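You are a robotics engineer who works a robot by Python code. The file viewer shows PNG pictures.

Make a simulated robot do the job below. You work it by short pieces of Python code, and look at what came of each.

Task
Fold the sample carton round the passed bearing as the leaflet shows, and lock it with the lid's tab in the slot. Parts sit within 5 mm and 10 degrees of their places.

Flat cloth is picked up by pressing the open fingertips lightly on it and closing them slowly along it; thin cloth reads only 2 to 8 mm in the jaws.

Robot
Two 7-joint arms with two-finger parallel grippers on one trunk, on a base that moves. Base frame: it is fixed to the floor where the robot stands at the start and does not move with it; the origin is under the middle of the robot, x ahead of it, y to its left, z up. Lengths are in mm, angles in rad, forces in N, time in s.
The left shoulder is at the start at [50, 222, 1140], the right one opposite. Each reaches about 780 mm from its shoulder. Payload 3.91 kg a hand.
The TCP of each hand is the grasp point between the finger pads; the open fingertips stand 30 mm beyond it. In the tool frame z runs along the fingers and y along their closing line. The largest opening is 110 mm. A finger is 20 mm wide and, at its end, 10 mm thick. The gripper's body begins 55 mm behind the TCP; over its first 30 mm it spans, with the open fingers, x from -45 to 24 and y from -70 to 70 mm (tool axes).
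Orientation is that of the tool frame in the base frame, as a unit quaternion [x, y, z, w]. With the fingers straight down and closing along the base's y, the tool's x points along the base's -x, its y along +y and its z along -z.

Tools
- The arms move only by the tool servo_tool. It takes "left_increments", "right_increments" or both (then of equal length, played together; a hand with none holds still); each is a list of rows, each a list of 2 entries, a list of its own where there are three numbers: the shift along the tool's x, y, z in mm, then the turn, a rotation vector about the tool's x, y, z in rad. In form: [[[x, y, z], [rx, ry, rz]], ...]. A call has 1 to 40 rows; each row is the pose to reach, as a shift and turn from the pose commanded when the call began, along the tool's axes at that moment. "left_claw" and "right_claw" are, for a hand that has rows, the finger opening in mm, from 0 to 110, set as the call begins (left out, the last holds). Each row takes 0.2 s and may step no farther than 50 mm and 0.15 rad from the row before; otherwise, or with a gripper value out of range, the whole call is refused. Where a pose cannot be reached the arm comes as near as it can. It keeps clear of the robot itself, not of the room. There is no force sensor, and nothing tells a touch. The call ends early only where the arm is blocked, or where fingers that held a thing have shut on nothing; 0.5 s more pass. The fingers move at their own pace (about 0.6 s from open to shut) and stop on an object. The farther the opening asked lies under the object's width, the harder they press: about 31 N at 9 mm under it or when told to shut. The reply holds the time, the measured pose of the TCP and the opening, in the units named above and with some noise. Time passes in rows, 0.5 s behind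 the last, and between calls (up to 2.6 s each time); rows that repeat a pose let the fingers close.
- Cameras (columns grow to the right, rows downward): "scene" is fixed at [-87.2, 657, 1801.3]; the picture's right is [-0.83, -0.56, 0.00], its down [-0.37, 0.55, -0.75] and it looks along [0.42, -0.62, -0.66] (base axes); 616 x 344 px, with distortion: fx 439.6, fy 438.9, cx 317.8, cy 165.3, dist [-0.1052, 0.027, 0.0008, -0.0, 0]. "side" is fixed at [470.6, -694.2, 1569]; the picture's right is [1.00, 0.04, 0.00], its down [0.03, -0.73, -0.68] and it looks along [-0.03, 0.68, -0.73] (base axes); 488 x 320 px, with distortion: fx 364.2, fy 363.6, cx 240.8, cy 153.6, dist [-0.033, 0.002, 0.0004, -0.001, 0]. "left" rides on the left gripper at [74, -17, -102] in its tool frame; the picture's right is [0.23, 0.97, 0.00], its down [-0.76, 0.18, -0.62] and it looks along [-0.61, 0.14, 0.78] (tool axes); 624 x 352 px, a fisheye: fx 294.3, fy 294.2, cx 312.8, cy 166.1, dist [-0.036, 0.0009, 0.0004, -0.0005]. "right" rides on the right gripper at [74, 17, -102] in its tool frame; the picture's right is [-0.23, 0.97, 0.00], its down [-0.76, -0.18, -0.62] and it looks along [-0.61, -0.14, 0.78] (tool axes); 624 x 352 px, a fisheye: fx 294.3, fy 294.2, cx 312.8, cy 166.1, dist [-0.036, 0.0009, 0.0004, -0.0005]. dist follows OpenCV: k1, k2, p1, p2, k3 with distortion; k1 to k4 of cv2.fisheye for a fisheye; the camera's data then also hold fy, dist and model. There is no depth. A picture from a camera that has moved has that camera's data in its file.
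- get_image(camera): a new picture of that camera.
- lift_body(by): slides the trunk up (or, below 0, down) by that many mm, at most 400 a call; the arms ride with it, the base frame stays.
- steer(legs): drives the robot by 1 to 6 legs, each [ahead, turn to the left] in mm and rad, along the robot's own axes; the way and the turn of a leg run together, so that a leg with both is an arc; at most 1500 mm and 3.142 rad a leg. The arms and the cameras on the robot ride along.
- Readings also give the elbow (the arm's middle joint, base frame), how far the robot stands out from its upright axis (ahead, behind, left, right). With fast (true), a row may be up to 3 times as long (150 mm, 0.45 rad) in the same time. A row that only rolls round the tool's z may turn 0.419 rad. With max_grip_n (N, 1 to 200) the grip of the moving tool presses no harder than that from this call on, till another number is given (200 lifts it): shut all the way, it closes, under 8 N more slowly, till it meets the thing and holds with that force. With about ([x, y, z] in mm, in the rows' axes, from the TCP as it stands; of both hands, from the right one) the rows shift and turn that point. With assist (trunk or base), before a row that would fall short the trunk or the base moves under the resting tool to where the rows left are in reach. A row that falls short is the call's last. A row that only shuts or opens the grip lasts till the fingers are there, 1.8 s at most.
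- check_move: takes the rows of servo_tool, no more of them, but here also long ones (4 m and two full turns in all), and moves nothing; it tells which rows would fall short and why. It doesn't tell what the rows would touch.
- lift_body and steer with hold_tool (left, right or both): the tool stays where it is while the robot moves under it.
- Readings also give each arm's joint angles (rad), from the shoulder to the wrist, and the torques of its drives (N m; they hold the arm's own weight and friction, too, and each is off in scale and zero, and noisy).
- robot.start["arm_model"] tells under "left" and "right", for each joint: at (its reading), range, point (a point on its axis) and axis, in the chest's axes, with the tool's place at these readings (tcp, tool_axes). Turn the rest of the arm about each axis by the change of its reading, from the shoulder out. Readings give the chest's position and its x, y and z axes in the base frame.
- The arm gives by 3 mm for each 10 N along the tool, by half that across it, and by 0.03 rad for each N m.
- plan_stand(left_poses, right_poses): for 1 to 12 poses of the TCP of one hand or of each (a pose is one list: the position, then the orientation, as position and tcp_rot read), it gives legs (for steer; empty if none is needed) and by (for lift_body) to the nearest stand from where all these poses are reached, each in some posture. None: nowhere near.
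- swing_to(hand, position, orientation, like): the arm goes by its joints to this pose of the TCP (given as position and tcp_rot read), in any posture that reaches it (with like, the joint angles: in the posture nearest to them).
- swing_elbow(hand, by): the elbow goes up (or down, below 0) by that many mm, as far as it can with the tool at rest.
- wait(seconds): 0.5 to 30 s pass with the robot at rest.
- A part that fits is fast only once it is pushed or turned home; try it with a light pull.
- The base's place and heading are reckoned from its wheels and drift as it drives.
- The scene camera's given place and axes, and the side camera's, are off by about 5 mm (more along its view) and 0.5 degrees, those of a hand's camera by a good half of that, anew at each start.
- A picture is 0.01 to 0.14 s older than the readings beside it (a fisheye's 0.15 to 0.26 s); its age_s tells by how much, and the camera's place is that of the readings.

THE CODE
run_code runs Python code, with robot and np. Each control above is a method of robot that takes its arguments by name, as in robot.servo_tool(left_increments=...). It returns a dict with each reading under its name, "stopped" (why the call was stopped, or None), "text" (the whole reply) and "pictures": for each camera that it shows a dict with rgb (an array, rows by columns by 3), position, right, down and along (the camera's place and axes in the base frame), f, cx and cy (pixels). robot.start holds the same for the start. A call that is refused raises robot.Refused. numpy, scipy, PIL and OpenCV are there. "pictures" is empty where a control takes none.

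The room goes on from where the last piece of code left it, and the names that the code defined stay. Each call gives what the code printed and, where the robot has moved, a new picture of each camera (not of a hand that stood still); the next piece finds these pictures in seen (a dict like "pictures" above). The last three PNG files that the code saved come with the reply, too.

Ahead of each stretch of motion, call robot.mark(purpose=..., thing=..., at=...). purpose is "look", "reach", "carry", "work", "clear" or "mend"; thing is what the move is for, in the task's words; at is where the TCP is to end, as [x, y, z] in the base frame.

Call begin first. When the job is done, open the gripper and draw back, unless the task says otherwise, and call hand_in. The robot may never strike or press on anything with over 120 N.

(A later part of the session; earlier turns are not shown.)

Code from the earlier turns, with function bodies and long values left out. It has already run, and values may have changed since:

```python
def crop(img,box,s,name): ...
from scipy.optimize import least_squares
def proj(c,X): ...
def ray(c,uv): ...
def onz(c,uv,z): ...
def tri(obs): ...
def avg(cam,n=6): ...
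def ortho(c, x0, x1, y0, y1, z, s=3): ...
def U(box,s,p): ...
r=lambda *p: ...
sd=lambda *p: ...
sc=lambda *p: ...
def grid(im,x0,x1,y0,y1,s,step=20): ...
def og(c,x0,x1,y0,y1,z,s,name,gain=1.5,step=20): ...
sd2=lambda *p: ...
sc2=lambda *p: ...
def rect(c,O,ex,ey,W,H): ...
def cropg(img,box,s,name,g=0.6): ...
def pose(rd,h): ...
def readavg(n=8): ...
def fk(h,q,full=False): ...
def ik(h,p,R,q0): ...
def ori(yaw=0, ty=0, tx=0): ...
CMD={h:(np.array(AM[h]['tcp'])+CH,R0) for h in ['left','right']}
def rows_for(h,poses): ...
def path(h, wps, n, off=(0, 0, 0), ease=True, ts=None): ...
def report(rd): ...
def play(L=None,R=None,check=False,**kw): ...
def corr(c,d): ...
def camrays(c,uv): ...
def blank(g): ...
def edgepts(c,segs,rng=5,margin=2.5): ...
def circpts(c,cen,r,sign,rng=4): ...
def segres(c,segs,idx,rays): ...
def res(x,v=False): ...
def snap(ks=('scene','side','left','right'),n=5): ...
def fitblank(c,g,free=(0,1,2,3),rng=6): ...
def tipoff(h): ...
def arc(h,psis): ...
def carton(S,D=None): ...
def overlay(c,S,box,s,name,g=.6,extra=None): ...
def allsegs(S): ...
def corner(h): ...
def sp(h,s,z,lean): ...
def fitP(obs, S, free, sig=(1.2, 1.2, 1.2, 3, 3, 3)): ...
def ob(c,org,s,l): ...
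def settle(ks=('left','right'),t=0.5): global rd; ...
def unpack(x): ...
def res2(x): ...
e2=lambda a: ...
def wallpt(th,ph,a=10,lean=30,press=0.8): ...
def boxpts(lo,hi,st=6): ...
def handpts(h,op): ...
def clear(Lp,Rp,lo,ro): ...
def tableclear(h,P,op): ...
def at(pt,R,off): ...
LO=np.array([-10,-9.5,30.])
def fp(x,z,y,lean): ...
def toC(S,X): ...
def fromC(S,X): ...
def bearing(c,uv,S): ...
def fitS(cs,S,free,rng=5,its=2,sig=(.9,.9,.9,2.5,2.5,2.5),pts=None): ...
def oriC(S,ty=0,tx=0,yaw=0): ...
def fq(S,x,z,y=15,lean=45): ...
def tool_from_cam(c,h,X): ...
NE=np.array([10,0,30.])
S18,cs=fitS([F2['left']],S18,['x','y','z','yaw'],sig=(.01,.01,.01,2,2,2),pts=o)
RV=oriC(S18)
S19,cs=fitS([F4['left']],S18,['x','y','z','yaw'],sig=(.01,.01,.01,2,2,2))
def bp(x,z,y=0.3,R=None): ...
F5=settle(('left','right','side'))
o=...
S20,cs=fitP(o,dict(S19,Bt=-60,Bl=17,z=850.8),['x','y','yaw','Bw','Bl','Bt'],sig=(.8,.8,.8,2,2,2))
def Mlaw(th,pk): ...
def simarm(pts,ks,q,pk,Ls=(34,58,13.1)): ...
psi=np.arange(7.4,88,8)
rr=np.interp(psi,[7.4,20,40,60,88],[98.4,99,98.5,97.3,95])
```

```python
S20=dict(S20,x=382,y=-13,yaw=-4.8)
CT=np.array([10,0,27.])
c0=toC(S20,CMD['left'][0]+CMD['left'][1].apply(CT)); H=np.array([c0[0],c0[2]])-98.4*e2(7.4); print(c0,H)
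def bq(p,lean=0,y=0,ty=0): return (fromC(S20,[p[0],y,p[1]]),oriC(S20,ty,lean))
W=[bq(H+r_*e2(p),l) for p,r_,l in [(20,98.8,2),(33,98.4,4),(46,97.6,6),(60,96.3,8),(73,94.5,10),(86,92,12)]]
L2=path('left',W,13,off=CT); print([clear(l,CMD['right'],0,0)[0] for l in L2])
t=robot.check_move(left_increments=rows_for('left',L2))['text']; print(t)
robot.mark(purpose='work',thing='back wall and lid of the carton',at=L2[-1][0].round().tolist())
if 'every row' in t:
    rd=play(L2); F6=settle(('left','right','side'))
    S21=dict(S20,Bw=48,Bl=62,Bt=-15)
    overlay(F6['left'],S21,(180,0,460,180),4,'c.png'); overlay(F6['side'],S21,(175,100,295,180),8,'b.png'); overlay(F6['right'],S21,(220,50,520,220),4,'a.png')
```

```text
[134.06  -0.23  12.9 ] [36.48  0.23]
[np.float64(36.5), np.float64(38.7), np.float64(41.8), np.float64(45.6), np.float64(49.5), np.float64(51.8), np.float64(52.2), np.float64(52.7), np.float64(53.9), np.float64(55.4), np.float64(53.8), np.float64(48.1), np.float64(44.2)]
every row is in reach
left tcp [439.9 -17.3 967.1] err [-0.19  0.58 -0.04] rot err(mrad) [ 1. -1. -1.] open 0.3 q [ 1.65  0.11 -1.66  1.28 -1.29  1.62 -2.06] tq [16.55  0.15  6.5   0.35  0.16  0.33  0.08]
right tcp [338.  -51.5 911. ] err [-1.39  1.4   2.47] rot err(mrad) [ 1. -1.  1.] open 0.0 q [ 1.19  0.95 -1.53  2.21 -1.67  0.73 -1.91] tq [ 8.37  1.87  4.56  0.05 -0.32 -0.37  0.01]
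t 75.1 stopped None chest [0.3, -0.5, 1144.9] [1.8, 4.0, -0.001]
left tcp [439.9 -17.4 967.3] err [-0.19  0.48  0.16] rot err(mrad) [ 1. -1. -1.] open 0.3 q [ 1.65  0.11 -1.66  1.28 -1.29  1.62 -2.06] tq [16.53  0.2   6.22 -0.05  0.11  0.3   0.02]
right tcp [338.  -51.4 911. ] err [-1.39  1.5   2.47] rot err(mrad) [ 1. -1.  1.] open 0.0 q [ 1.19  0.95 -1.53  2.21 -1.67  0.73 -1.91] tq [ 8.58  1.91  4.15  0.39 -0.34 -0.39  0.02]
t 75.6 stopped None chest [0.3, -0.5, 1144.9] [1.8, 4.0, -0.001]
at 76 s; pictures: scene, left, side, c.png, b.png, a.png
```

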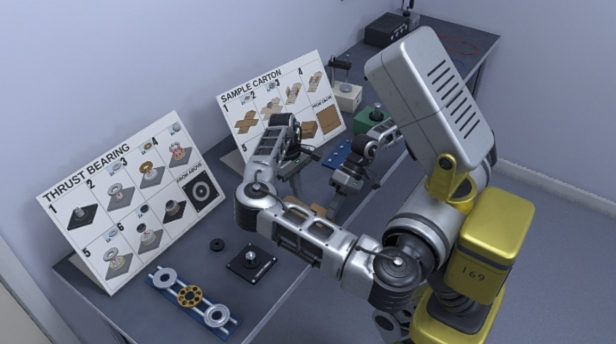

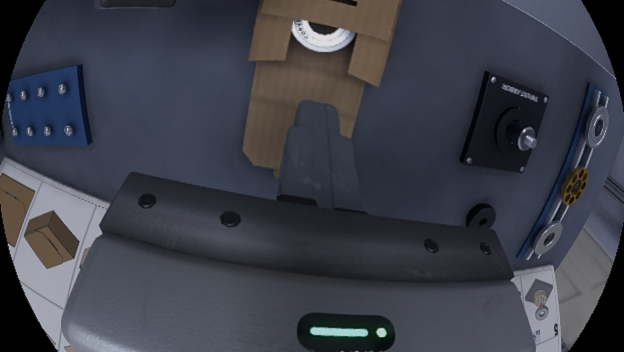

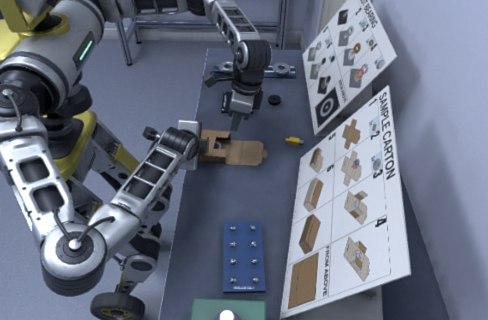

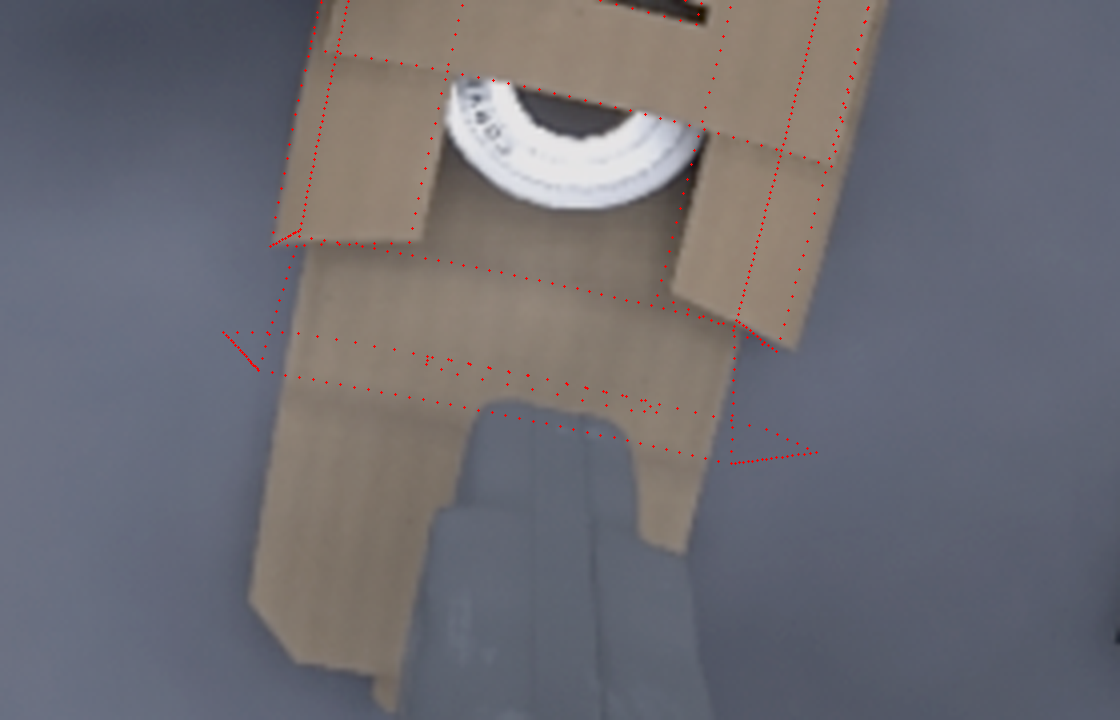

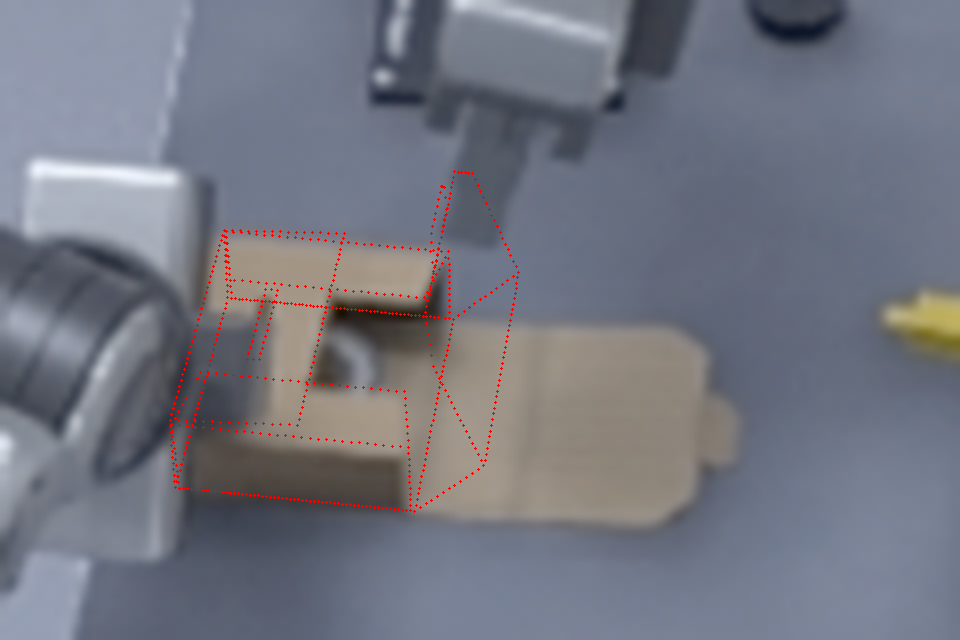

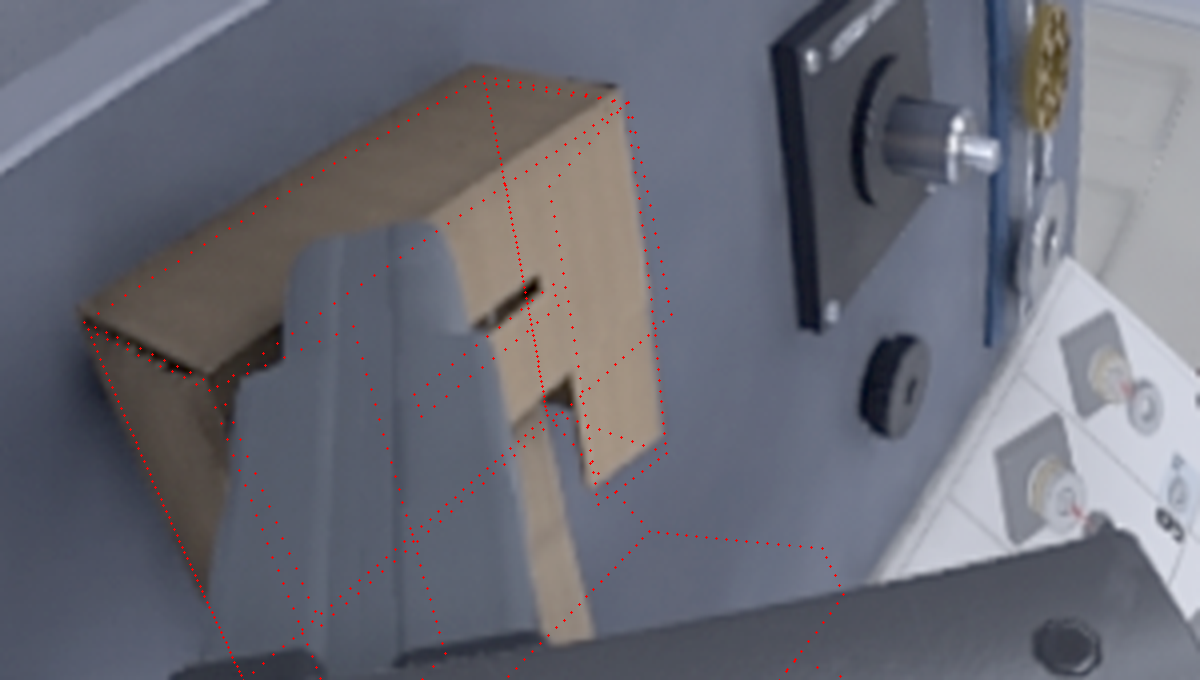

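```python
o=[ob(F6['left'],(180,0),4,[('Rw',2,273,242),('Rf',2,422,241),('Lf',2,670,291),('Lw',2,796,351),('Bl',1,249,601),('Bl',2,296,662),('Bt',0,374,676),('Bt',1,373,699),('Bt',2,388,712),('Ff',2,835,163),('Ff1',2,706,26)]),
   ob(F6['side'],(175,100),8,[('Bl',1,655,527),('Bl',4,678,326),('Rw',3,403,510),('Lw',2,444,251)]),
   ob(F6['right'],(220,50),4,[('Fw',3,476,64),('Fw',2,615,90),('Fw',0,77,309),('Fw',1,209,375),('Lf',2,592,490),('Lw',2,664,438),('Ff1',2,542,291)])]
S21,cs=fitP(o,dict(S20,Bw=2,Bl=5,Bt=-25),['x','y','yaw','Bw','Bl','Bt','Lw','Rw','Lf','Rf','Fw','Ff'],sig=(.8,.8,.8,2,2,2))
print(toC(S21,carton(S21)['Bt']))
overlay(cs[0],S21,(220,0,420,190),6,'c.png'); cropg(F6['side']['rgb'],(220,125,290,180),14,'b.png')
```

```text
{'x': 380.5, 'y': -11.9, 'yaw': -4.5, 'Bw': -4.2, 'Bl': 12.8, 'Bt': -35.4, 'Lw': 87.3, 'Rw': 87.6, 'Lf': 93.3, 'Rf': 92.0, 'Fw': 92.2, 'Ff': 87.7}
res [ 1.3  0.4 -1.1 -0.5  0.8  0.3 -0.9 -0.4  0.1  0.2  0.1  0.   0.5  0.  -0.3  0.  -0.2 -0.1  0.3  0.3 -0.5 -0.4 -0.2 -0.4 -0.2  0.4  0.5 -0.  -0.  -0.2 -0.1
  0.   1.5  0.2 -0.1  0.2 -0.  -0.3 -0.  -0.4 -0.1  0.3 -0.1  0.1]
[[-0.43 -0.68  0.17  0.68 -0.28 -0.67]
 [ 0.04 -0.1   0.03  0.54  0.18 -0.01]
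 [ 1.24  0.35 -0.21 -0.43  1.19  0.84]]
[[131.05 -15.1    6.23]
 [139.18 -15.1    2.12]
 [142.75 -11.1    0.32]
 [142.75  11.1    0.32]
 [139.18  15.1    2.12]
 [131.05  15.1    6.23]]
at 76 s; pictures: c.png, b.png
```

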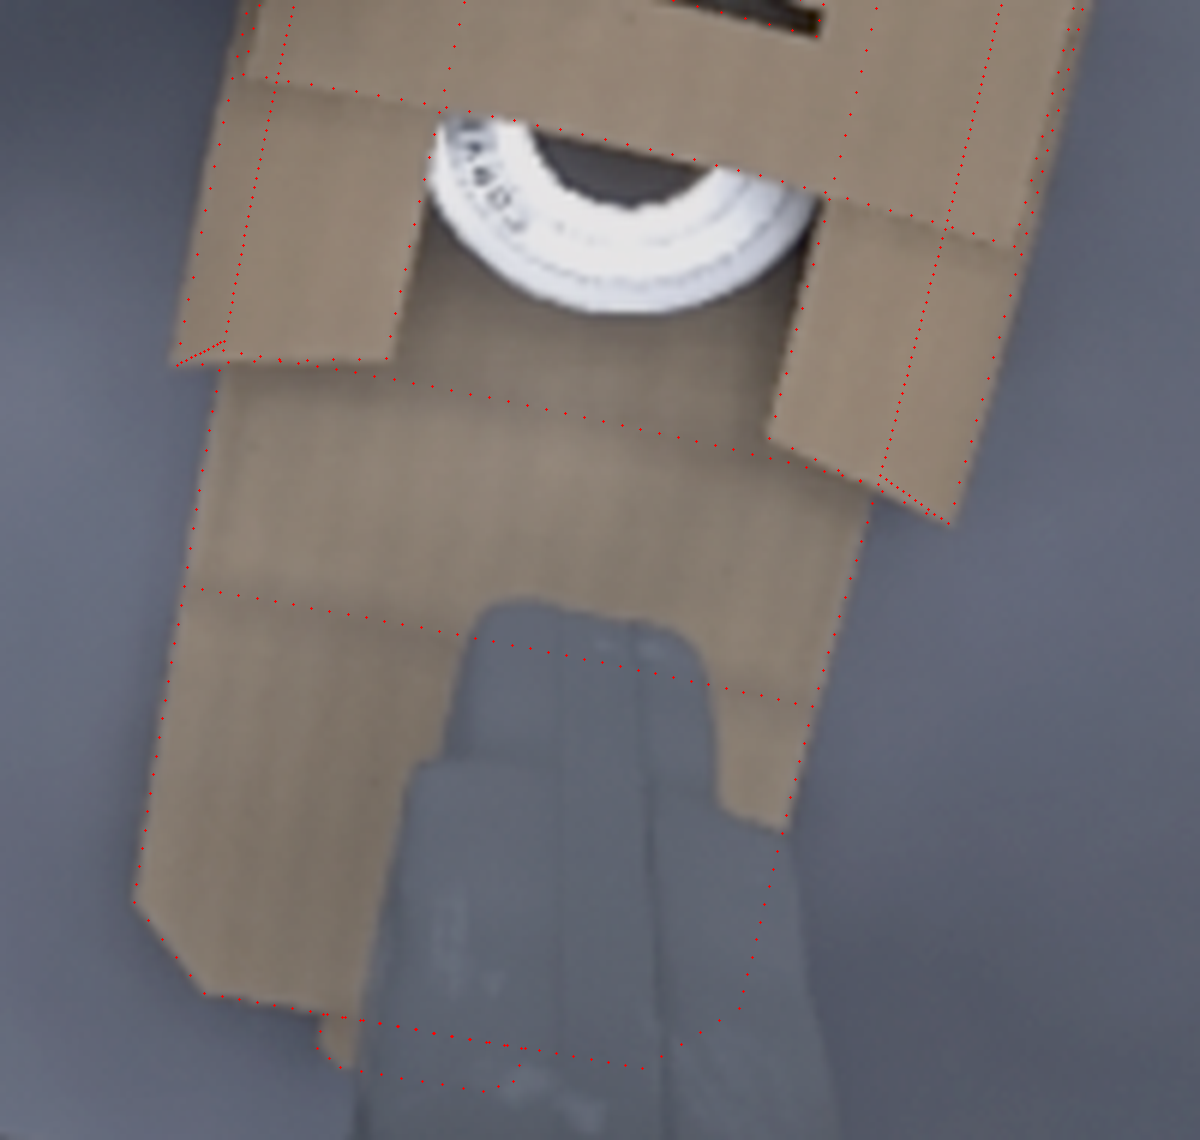

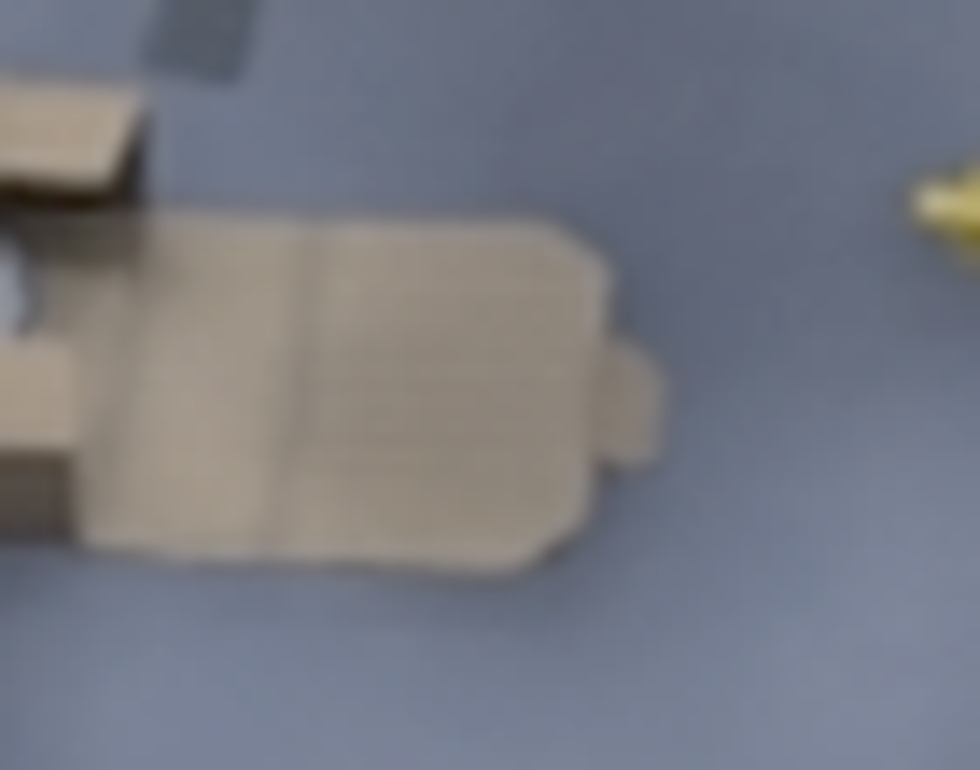

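```python
S21.update(Bw=0,Bl=7,Bt=-33); S20=S21
L2=path('left',[bq((120,45),4,24),bq((137,14),0,28),bq((134,-.3),0,28)],10,off=NE)
robot.mark(purpose='mend',thing='lid of the carton',at=L2[-1][0].round().tolist())
rd=play(L2); F7=settle(('left','right'))
S22,cs=fitS([F7['left']],S21,['x','y','yaw','Bl','Bt'],sig=(.01,.01,.01,2,2,2),rng=7,its=3)
print('tip',toC(S22,tool_from_cam(cs[0],'left',NE)),toC(S22,carton(S22)['Bt']))
overlay(cs[0],S22,(160,0,400,160),5,'c.png')
```

```text
left tcp [526.    3.7 880.9] err [-0.24 -1.    0.4 ] rot err(mrad) [-2.  0.  4.] open 0.3 q [ 1.51  0.07 -1.75  1.03 -1.52  1.38 -2.26] tq [17.52 -0.36  5.57  0.22 -0.04  0.24  0.03]
right tcp [338.5 -52.1 909.5] err [-0.89  0.8   0.97] rot err(mrad) [ 6. -1.  5.] open 0.0 q [ 1.19  0.96 -1.53  2.21 -1.67  0.72 -1.92] tq [ 7.92  2.38  4.51  0.44 -0.16 -0.29 -0.08]
t 78.2 stopped None chest [0.4, -0.5, 1144.9] [1.8, 4.0, -0.001]
left tcp [525.8   3.6 881.1] err [-0.44 -1.1   0.6 ] rot err(mrad) [-2.  0.  4.] open 0.3 q [ 1.51  0.07 -1.75  1.03 -1.52  1.38 -2.26] tq [17.7  -0.2   5.52  0.3  -0.06  0.2   0.04]
right tcp [338.5 -52.1 909.5] err [-0.89  0.8   0.97] rot err(mrad) [ 6. -1.  5.] open 0.0 q [ 1.19  0.96 -1.53  2.21 -1.67  0.72 -1.92] tq [ 7.93  1.83  4.    0.49 -0.23 -0.23  0.  ]
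t 78.7 stopped None chest [0.3, -0.5, 1144.9] [1.8, 4.0, -0.001]
{'x': 381.0, 'y': -12.8, 'yaw': -4.5, 'Bl': 7.3, 'Bt': -33.7} [134] med px 0.14
[[-0.   -0.    0.   -0.09  0.42  0.34]]
tip [[133.86  28.26   0.95]] [[131.33 -15.1    7.36]
 [139.48 -15.1    3.31]
 [143.07 -11.1    1.54]
 [143.07  11.1    1.54]
 [139.48  15.1    3.31]
 [131.33  15.1    7.36]]
at 79 s; pictures: scene, left, side, c.png
```

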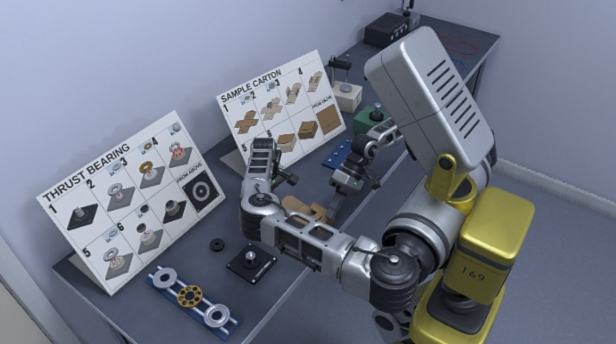

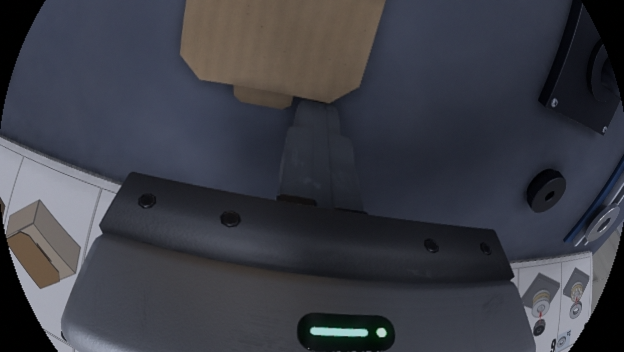

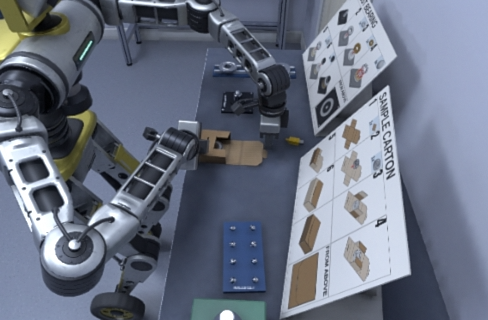

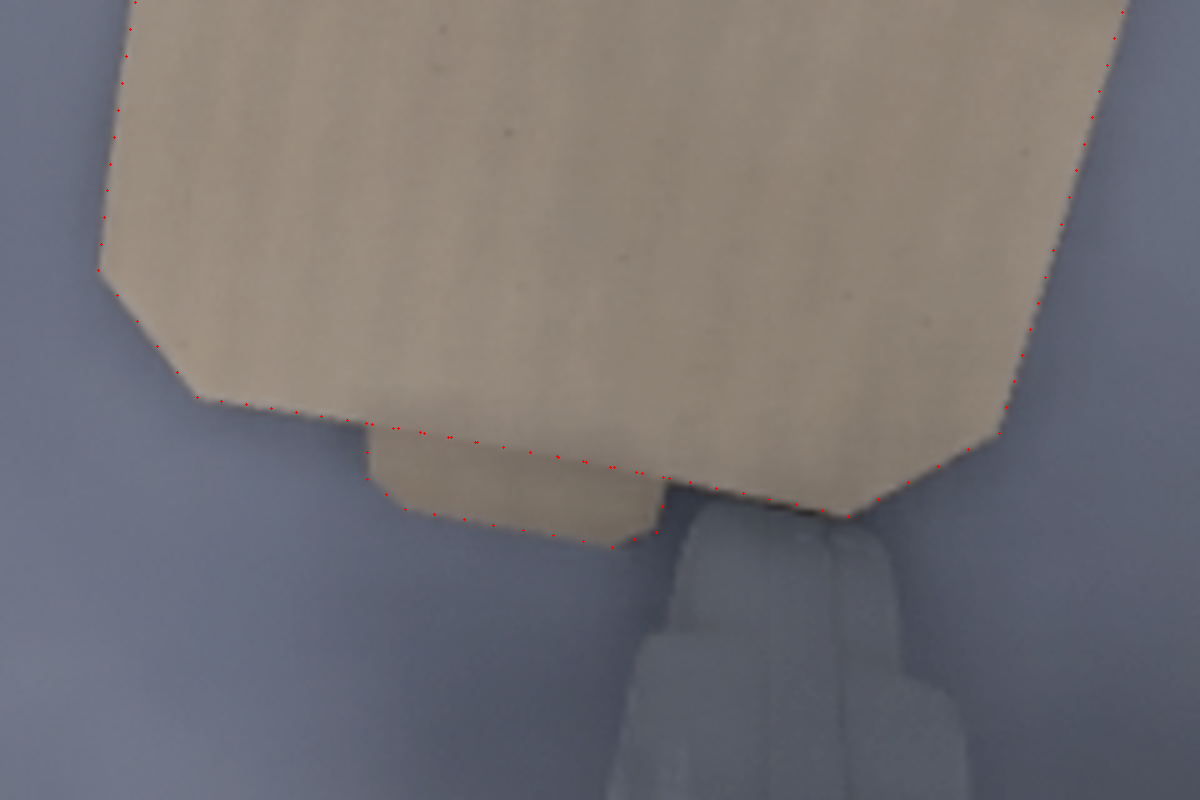

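```python
CP=np.array([10,-3,23.6]); LOL=np.array([10,9.5,30.])
def conv(w,a,b): return (w[0]+w[1].apply(np.array(b)-np.array(a)),w[1])
H=np.array([128.9-57.5,6.1-7.4])
W=[conv(bq(H+58*e2(a),l,25,ty),CP,LOL) for a,l,ty in [(7.5,0,0),(14,1,3),(24,3,9),(36,5,16),(48,7,22),(58,8,25)]]+[bq((88,37),8,31,25),bq((71,35),8,30,25)]
L2=path('left',W,15,off=LOL,ts=[1.5,2.6,3.9,5.2,6.5,7.7,9.3,11]); print([clear(l,CMD['right'],0,0)[0] for l in L2],[tableclear('left',l,0)[0] for l in L2])
t=robot.check_move(left_increments=rows_for('left',L2))['text']; print(t)
robot.mark(purpose='work',thing='back wall and lid of the carton',at=L2[-1][0].round().tolist())
if 'every row' in t:
    rd=play(L2); F8=settle(('left','right','side'))
    S23=dict(S22,Bw=18,Bl=72)
    overlay(F8['left'],S23,(150,0,430,200),4,'c.png'); overlay(F8['side'],S23,(175,100,295,180),8,'b.png'); overlay(F8['right'],S23,(220,50,520,220),4,'a.png')
```

```text
[np.float64(40.0), np.float64(38.6), np.float64(37.2), np.float64(41.7), np.float64(51.0), np.float64(63.7), np.float64(76.0), np.float64(85.0), np.float64(91.6), np.float64(93.6), np.float64(89.9), np.float64(87.2), np.float64(85.3), np.float64(83.9), np.float64(81.7)] [np.float64(0.5), np.float64(0.5), np.float64(0.7), np.float64(3.6), np.float64(8.7), np.float64(14.4), np.float64(20.9), np.float64(26.9), np.float64(32.2), np.float64(34.7), np.float64(34.8), np.float64(34.7), np.float64(34.2), np.float64(33.4), np.float64(32.8)]
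every row is in reach
left tcp [468.6  14.9 917.9] err [ 0.46 -0.45  2.59] rot err(mrad) [ 1. -2.  5.] open 0.3 q [ 1.43  0.42 -1.55  1.42 -1.32  1.25 -2.25] tq [15.82  0.35  6.67  1.8   0.45  0.14  0.05]
right tcp [338.4 -52.3 909.5] err [-0.99  0.6   0.97] rot err(mrad) [ 6. -0.  8.] open 0.0 q [ 1.19  0.96 -1.53  2.21 -1.67  0.72 -1.92] tq [ 8.25  1.94  4.37  0.42 -0.24 -0.3   0.02]
t 81.9 stopped None chest [0.4, -0.5, 1144.9] [1.8, 4.0, -0.001]
left tcp [468.7  15.  917.9] err [ 0.56 -0.35  2.59] rot err(mrad) [ 1. -2.  5.] open 0.3 q [ 1.43  0.42 -1.55  1.42 -1.32  1.25 -2.25] tq [16.07 -0.44  6.72  1.54  0.41  0.13  0.03]
right tcp [338.4 -52.3 909.5] err [-0.99  0.6   0.97] rot err(mrad) [ 6. -0.  8.] open 0.0 q [ 1.19  0.96 -1.53  2.21 -1.67  0.72 -1.92] tq [ 8.45  2.11  4.35  0.55 -0.26 -0.29  0.04]
t 82.4 stopped None chest [0.4, -0.5, 1144.9] [1.8, 4.0, -0.001]
at 82 s; pictures: scene, left, side, c.png, b.png, a.png
```

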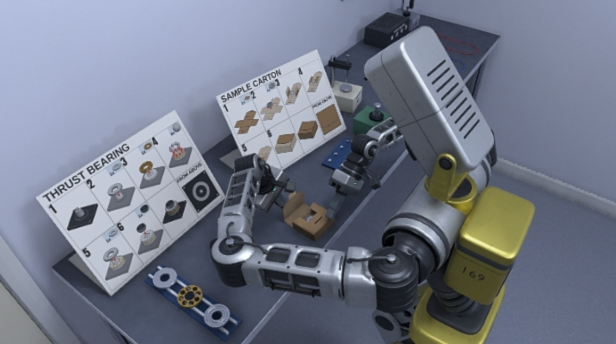

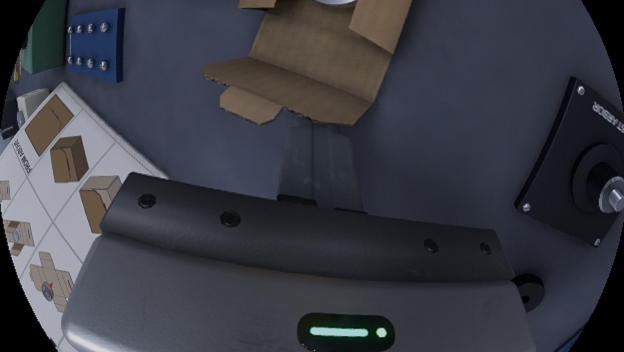

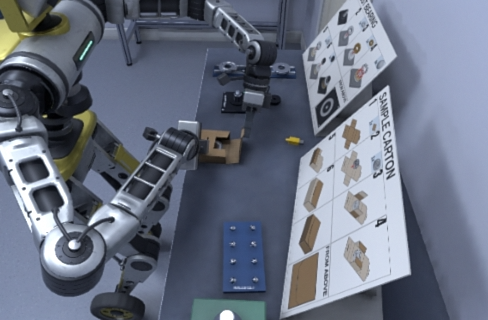

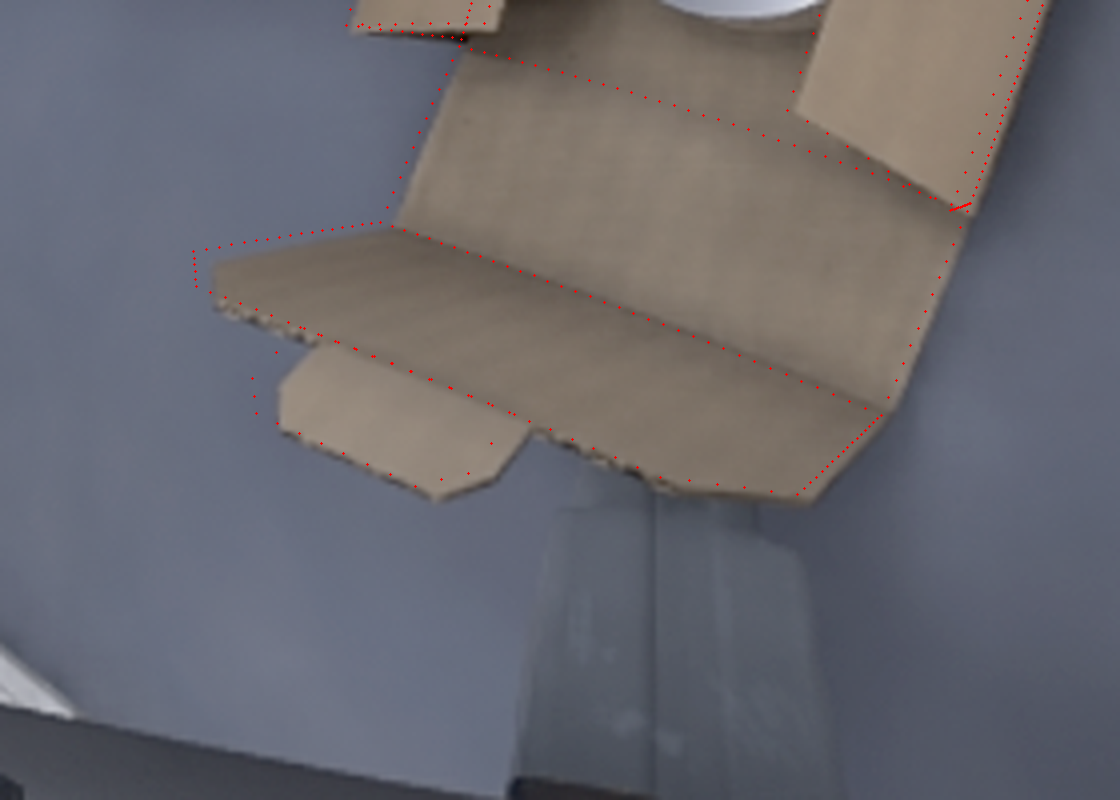

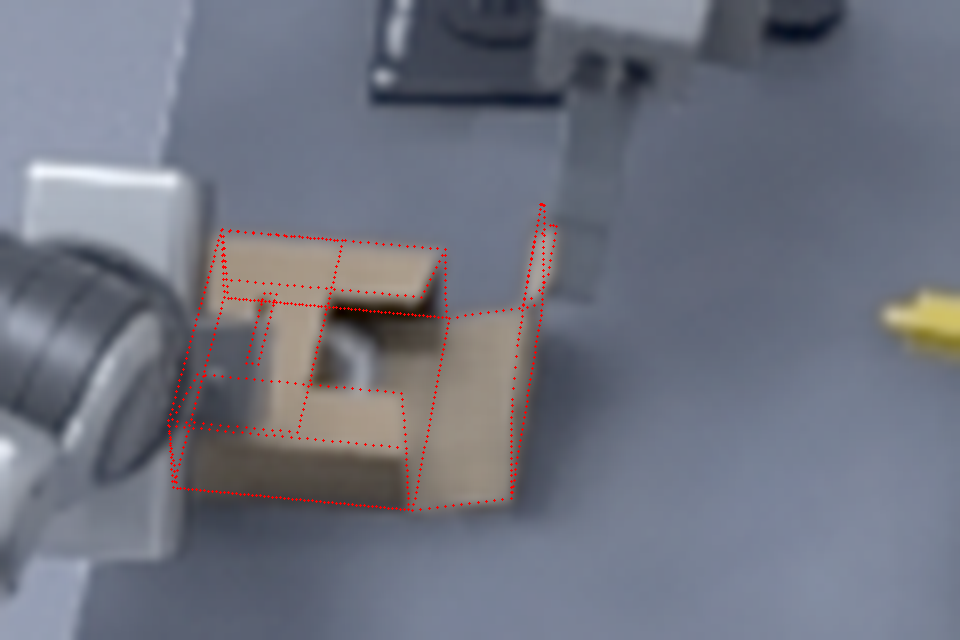

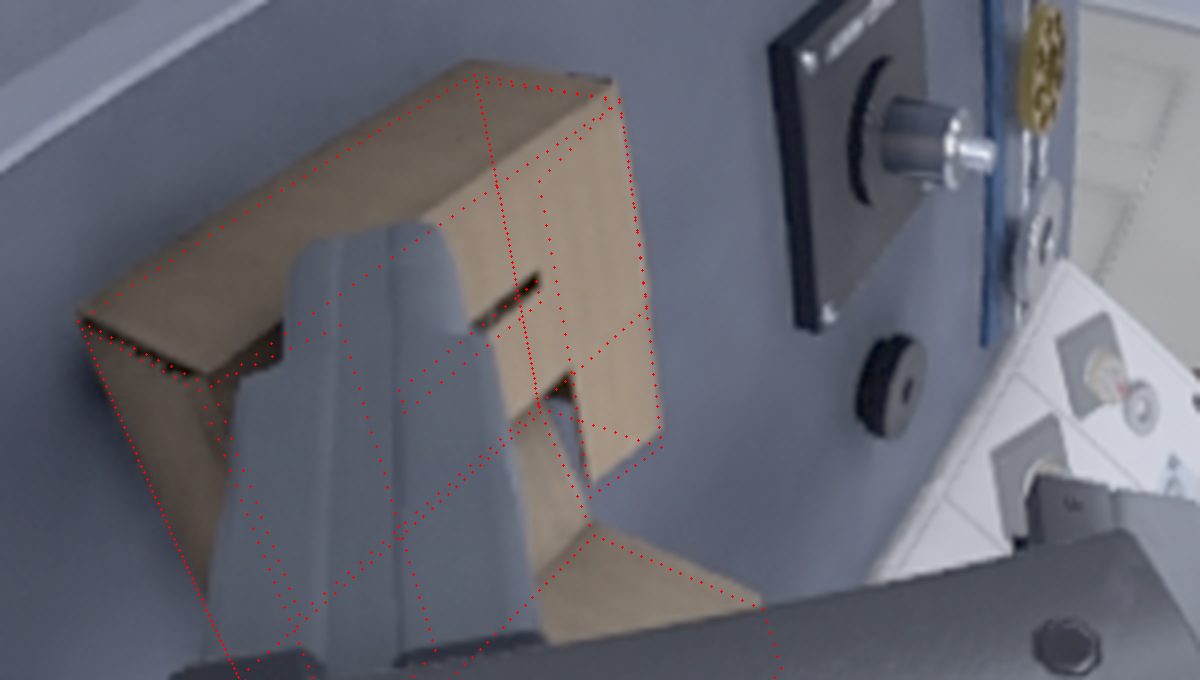

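```python
def lidpt(th,ph,a=27): return np.array([39.8,0])+34*e2(th)+a*e2(th+ph)
W=[bq(lidpt(*w)+[-.5,-1],l,30,ty) for w,l,ty in [((35,74),8,26),((55,78),8,28),((72,82),8,30),((86,84),8,30)]]
L2=path('left',W,9,off=LOL); print([clear(l,CMD['right'],0,0)[0] for l in L2])
t=robot.check_move(left_increments=rows_for('left',L2))['text']; print(t)
if 'every row' in t and min(clear(l,CMD['right'],0,0)[0] for l in L2)>12:
    rd=play(L2); F9=settle(('left','right','side'))
    S24=dict(S22,y=-11.8,x=380.3,Bw=86,Bl=84)
    overlay(F9['left'],S24,(150,0,430,200),4,'c.png'); overlay(F9['side'],S24,(175,100,295,180),8,'b.png'); overlay(F9['right'],S24,(220,50,520,220),4,'a.png')
```

```text
[np.float64(80.1), np.float64(77.5), np.float64(74.1), np.float64(70.3), np.float64(67.0), np.float64(64.7), np.float64(60.3), np.float64(55.6), np.float64(52.9)]
every row is in reach
left tcp [413.   22.  918.1] err [ 0.46 -0.43  0.65] rot err(mrad) [-1. -2.  2.] open 0.3 q [ 1.4   0.58 -1.56  1.72 -1.33  1.13 -2.14] tq [14.11 -0.14  6.48  2.01  0.26 -0.16  0.09]
right tcp [338.5 -52.3 909.5] err [-0.89  0.6   0.97] rot err(mrad) [ 6. -1.  5.] open 0.0 q [ 1.19  0.96 -1.53  2.21 -1.67  0.72 -1.92] tq [ 8.33  1.6   4.27  0.51 -0.15 -0.27 -0.02]
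t 84.7 stopped None chest [0.4, -0.5, 1145.4] [1.8, 4.0, -0.001]
left tcp [413.   21.9 918. ] err [ 0.46 -0.53  0.55] rot err(mrad) [-1. -1. -0.] open 0.3 q [ 1.4   0.58 -1.56  1.72 -1.33  1.13 -2.14] tq [14.54 -0.35  6.73  1.64  0.35 -0.12  0.04]
right tcp [338.6 -52.3 909.5] err [-0.79  0.6   0.97] rot err(mrad) [ 6. -1.  5.] open 0.0 q [ 1.19  0.96 -1.53  2.21 -1.67  0.72 -1.92] tq [ 8.32  1.83  3.97  0.42 -0.2  -0.26 -0.02]
t 85.3 stopped None chest [0.3, -0.5, 1145.4] [1.8, 4.0, -0.001]
at 85 s; pictures: scene, left, side, c.png, b.png, a.png
```

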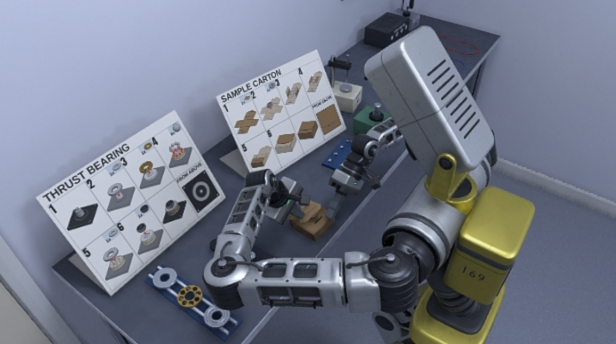

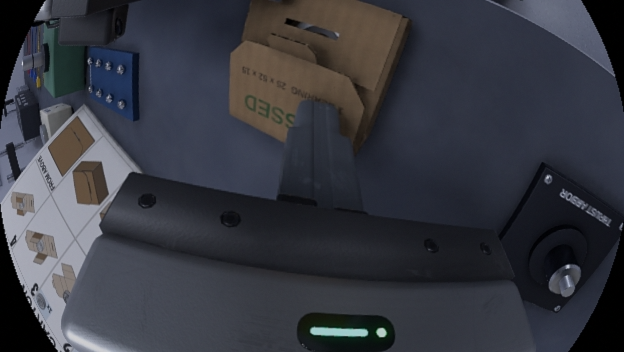

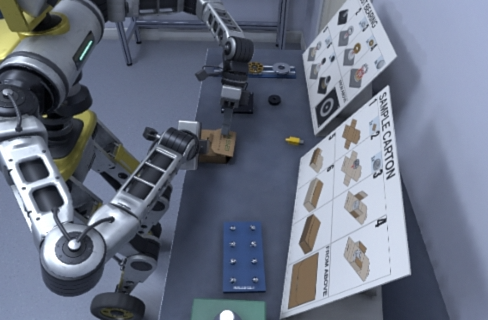

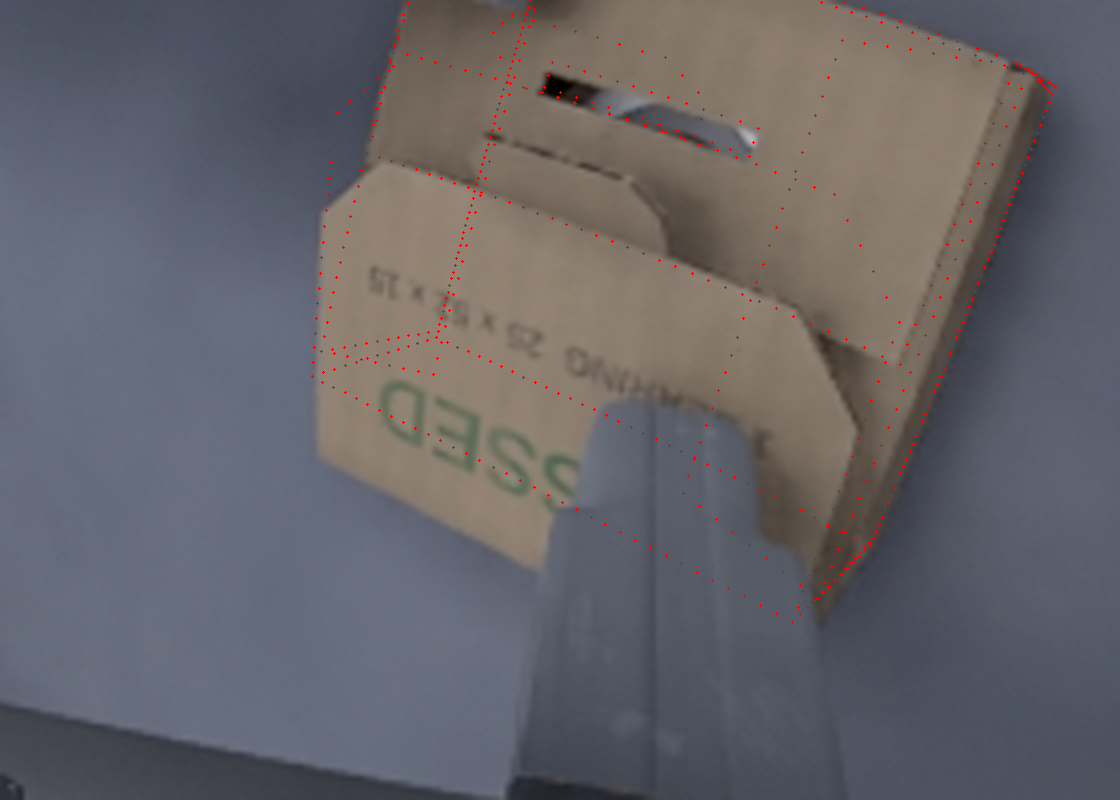

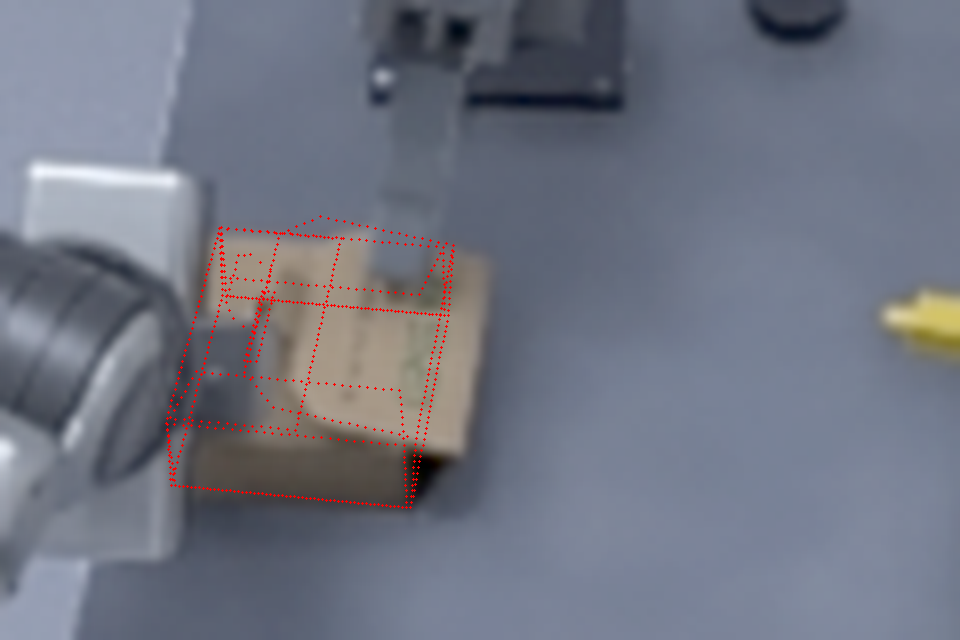

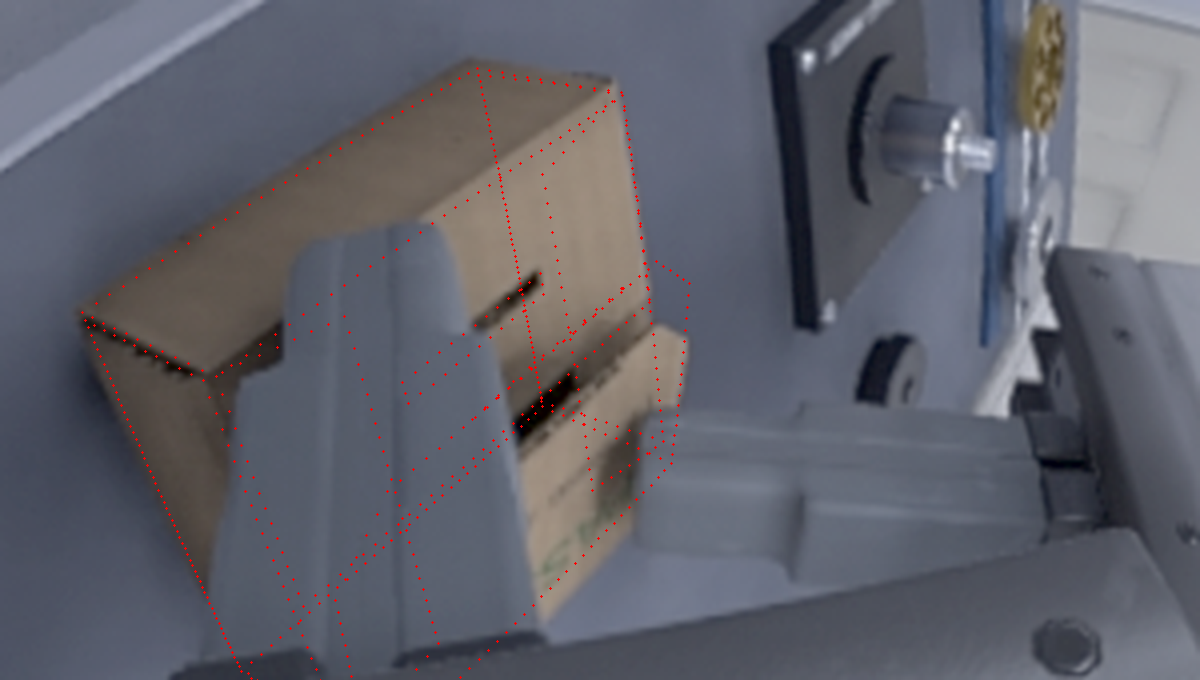

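```python
o=[ob(F9['left'],(150,0),4,[('Bl',0,318,456),('Bl',1,322,211),('Bl',2,384,162),('Bl',3,799,309),('Bl',4,859,430),('Bt',5,667,256),('Bt',3,630,178),('Bt',2,486,134),('Ff1',0,546,72),('Ff1',1,540,95),('Ff1',2,750,160),('Ff1',3,758,132),('Fw',2,1010,63),('Ff',2,893,365),('Lw',1,1034,77)]),
   ob(F9['right'],(220,50),4,[('Fw',3,470,59),('Fw',2,611,82),('Fw',0,76,309),('Fw',1,209,375),('Bl',3,658,325),('Bl',4,687,341),('Ff1',2,541,287)])]
S24,cs=fitP(o,dict(S24,Bw=62,Bl=103),['x','y','yaw','Bw','Bl','Bt','Lw','Fw','Ff','ll','bw','sl'],sig=(.8,.8,.8,2,2,2))
print('LOL',toC(S24,tool_from_cam(cs[0],'left',LOL)),'LO',toC(S24,tool_from_cam(cs[1],'right',LO)),toC(S24,carton(S24)['Bl']))
W=[bq(lidpt(*w,40),l,30,ty) for w,l,ty in [((52,85),9,28),((42,68),10,24),((31,52),12,18)]]+[bq((96,70),16,22,10),bq((94,99),20,8,3)]
L2=path('left',W,11,off=LOL)
t=robot.check_move(left_increments=rows_for('left',L2))['text']; print(t)
robot.mark(purpose='mend',thing="lid's tab",at=L2[-1][0].round().tolist())
if 'every row' in t:
    rd=play(L2); G1=settle(('left','right','side'))
    S25=dict(S24,Bw=29,Bl=52)
    overlay(G1['left'],S25,(170,0,450,200),4,'c.png'); overlay(G1['side'],S25,(175,100,295,180),8,'b.png'); overlay(G1['right'],S25,(220,50,520,220),4,'a.png')
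```

```text
{'x': 380.2, 'y': -11.8, 'yaw': -3.6, 'Bw': 61.7, 'Bl': 104.9, 'Bt': -29.6, 'Lw': 84.4, 'Fw': 92.0, 'Ff': 86.0, 'll': 57.9, 'bw': 34.4, 'sl': 22.0}
res [-0.1 -0.   0.2  0.4  0.3 -0.4 -1.   0.1  0.3  0.1  0.6  0.9  0.   0.1 -0.7 -0.7  0.6 -0.6  0.1  0.1 -1.2 -0.  -0.8  0.1  0.1  0.1  1.2  0.1  0.2 -0.4 -0.
  0.2  1.   0.8 -0.1  0.5 -0.3 -0.3 -0.  -0.1 -0.1 -0.7  0.1  0. ]
[[-0.07 -0.31 -1.52  0.76  0.24  0.1 ]
 [ 0.61  1.02 -0.   -1.04  0.96  0.29]]
LOL [[16.11 30.21 39.48]] LO [[-28.66 -27.7   33.61]] [[ 56.09 -45.05  30.25]
 [ 11.25 -45.05  40.94]
 [ -0.23 -32.9   43.67]
 [ -0.23  32.9   43.67]
 [ 11.25  45.05  40.94]
 [ 56.09  45.05  30.25]]
every row is in reach
left tcp [493.4 -20.3 974.6] err [-0.56  0.47 -0.4 ] rot err(mrad) [ 1. -1.  4.] open 0.3 q [ 1.61 -0.08 -1.63  0.72 -1.23  1.78 -2.38] tq [17.94  0.87  4.39  0.57  0.17  0.35  0.04]
right tcp [338.7 -52.3 909.5] err [-0.69  0.6   0.97] rot err(mrad) [ 6. -3.  5.] open 0.0 q [ 1.19  0.96 -1.53  2.21 -1.67  0.72 -1.92] tq [ 8.07  1.83  4.17  0.77 -0.17 -0.26  0.  ]
t 88.0 stopped None chest [0.4, -0.5, 1145.4] [1.8, 4.0, -0.001]
left tcp [493.5 -20.3 974.5] err [-0.46  0.47 -0.5 ] rot err(mrad) [ 0. -1.  2.] open 0.3 q [ 1.61 -0.08 -1.63  0.72 -1.23  1.78 -2.38] tq [17.42  0.84  4.43  0.31  0.2   0.39  0.03]
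right tcp [338.7 -52.3 909.5] err [-0.69  0.6   0.97] rot err(mrad) [ 6. -3.  5.] open 0.0 q [ 1.19  0.96 -1.53  2.21 -1.67  0.72 -1.92] tq [ 8.3   1.86  3.93  0.59 -0.15 -0.22 -0.01]
t 88.5 stopped None chest [0.4, -0.5, 1145.4] [1.8, 4.0, -0.001]
at 89 s; pictures: scene, left, side, c.png, b.png, a.png
```

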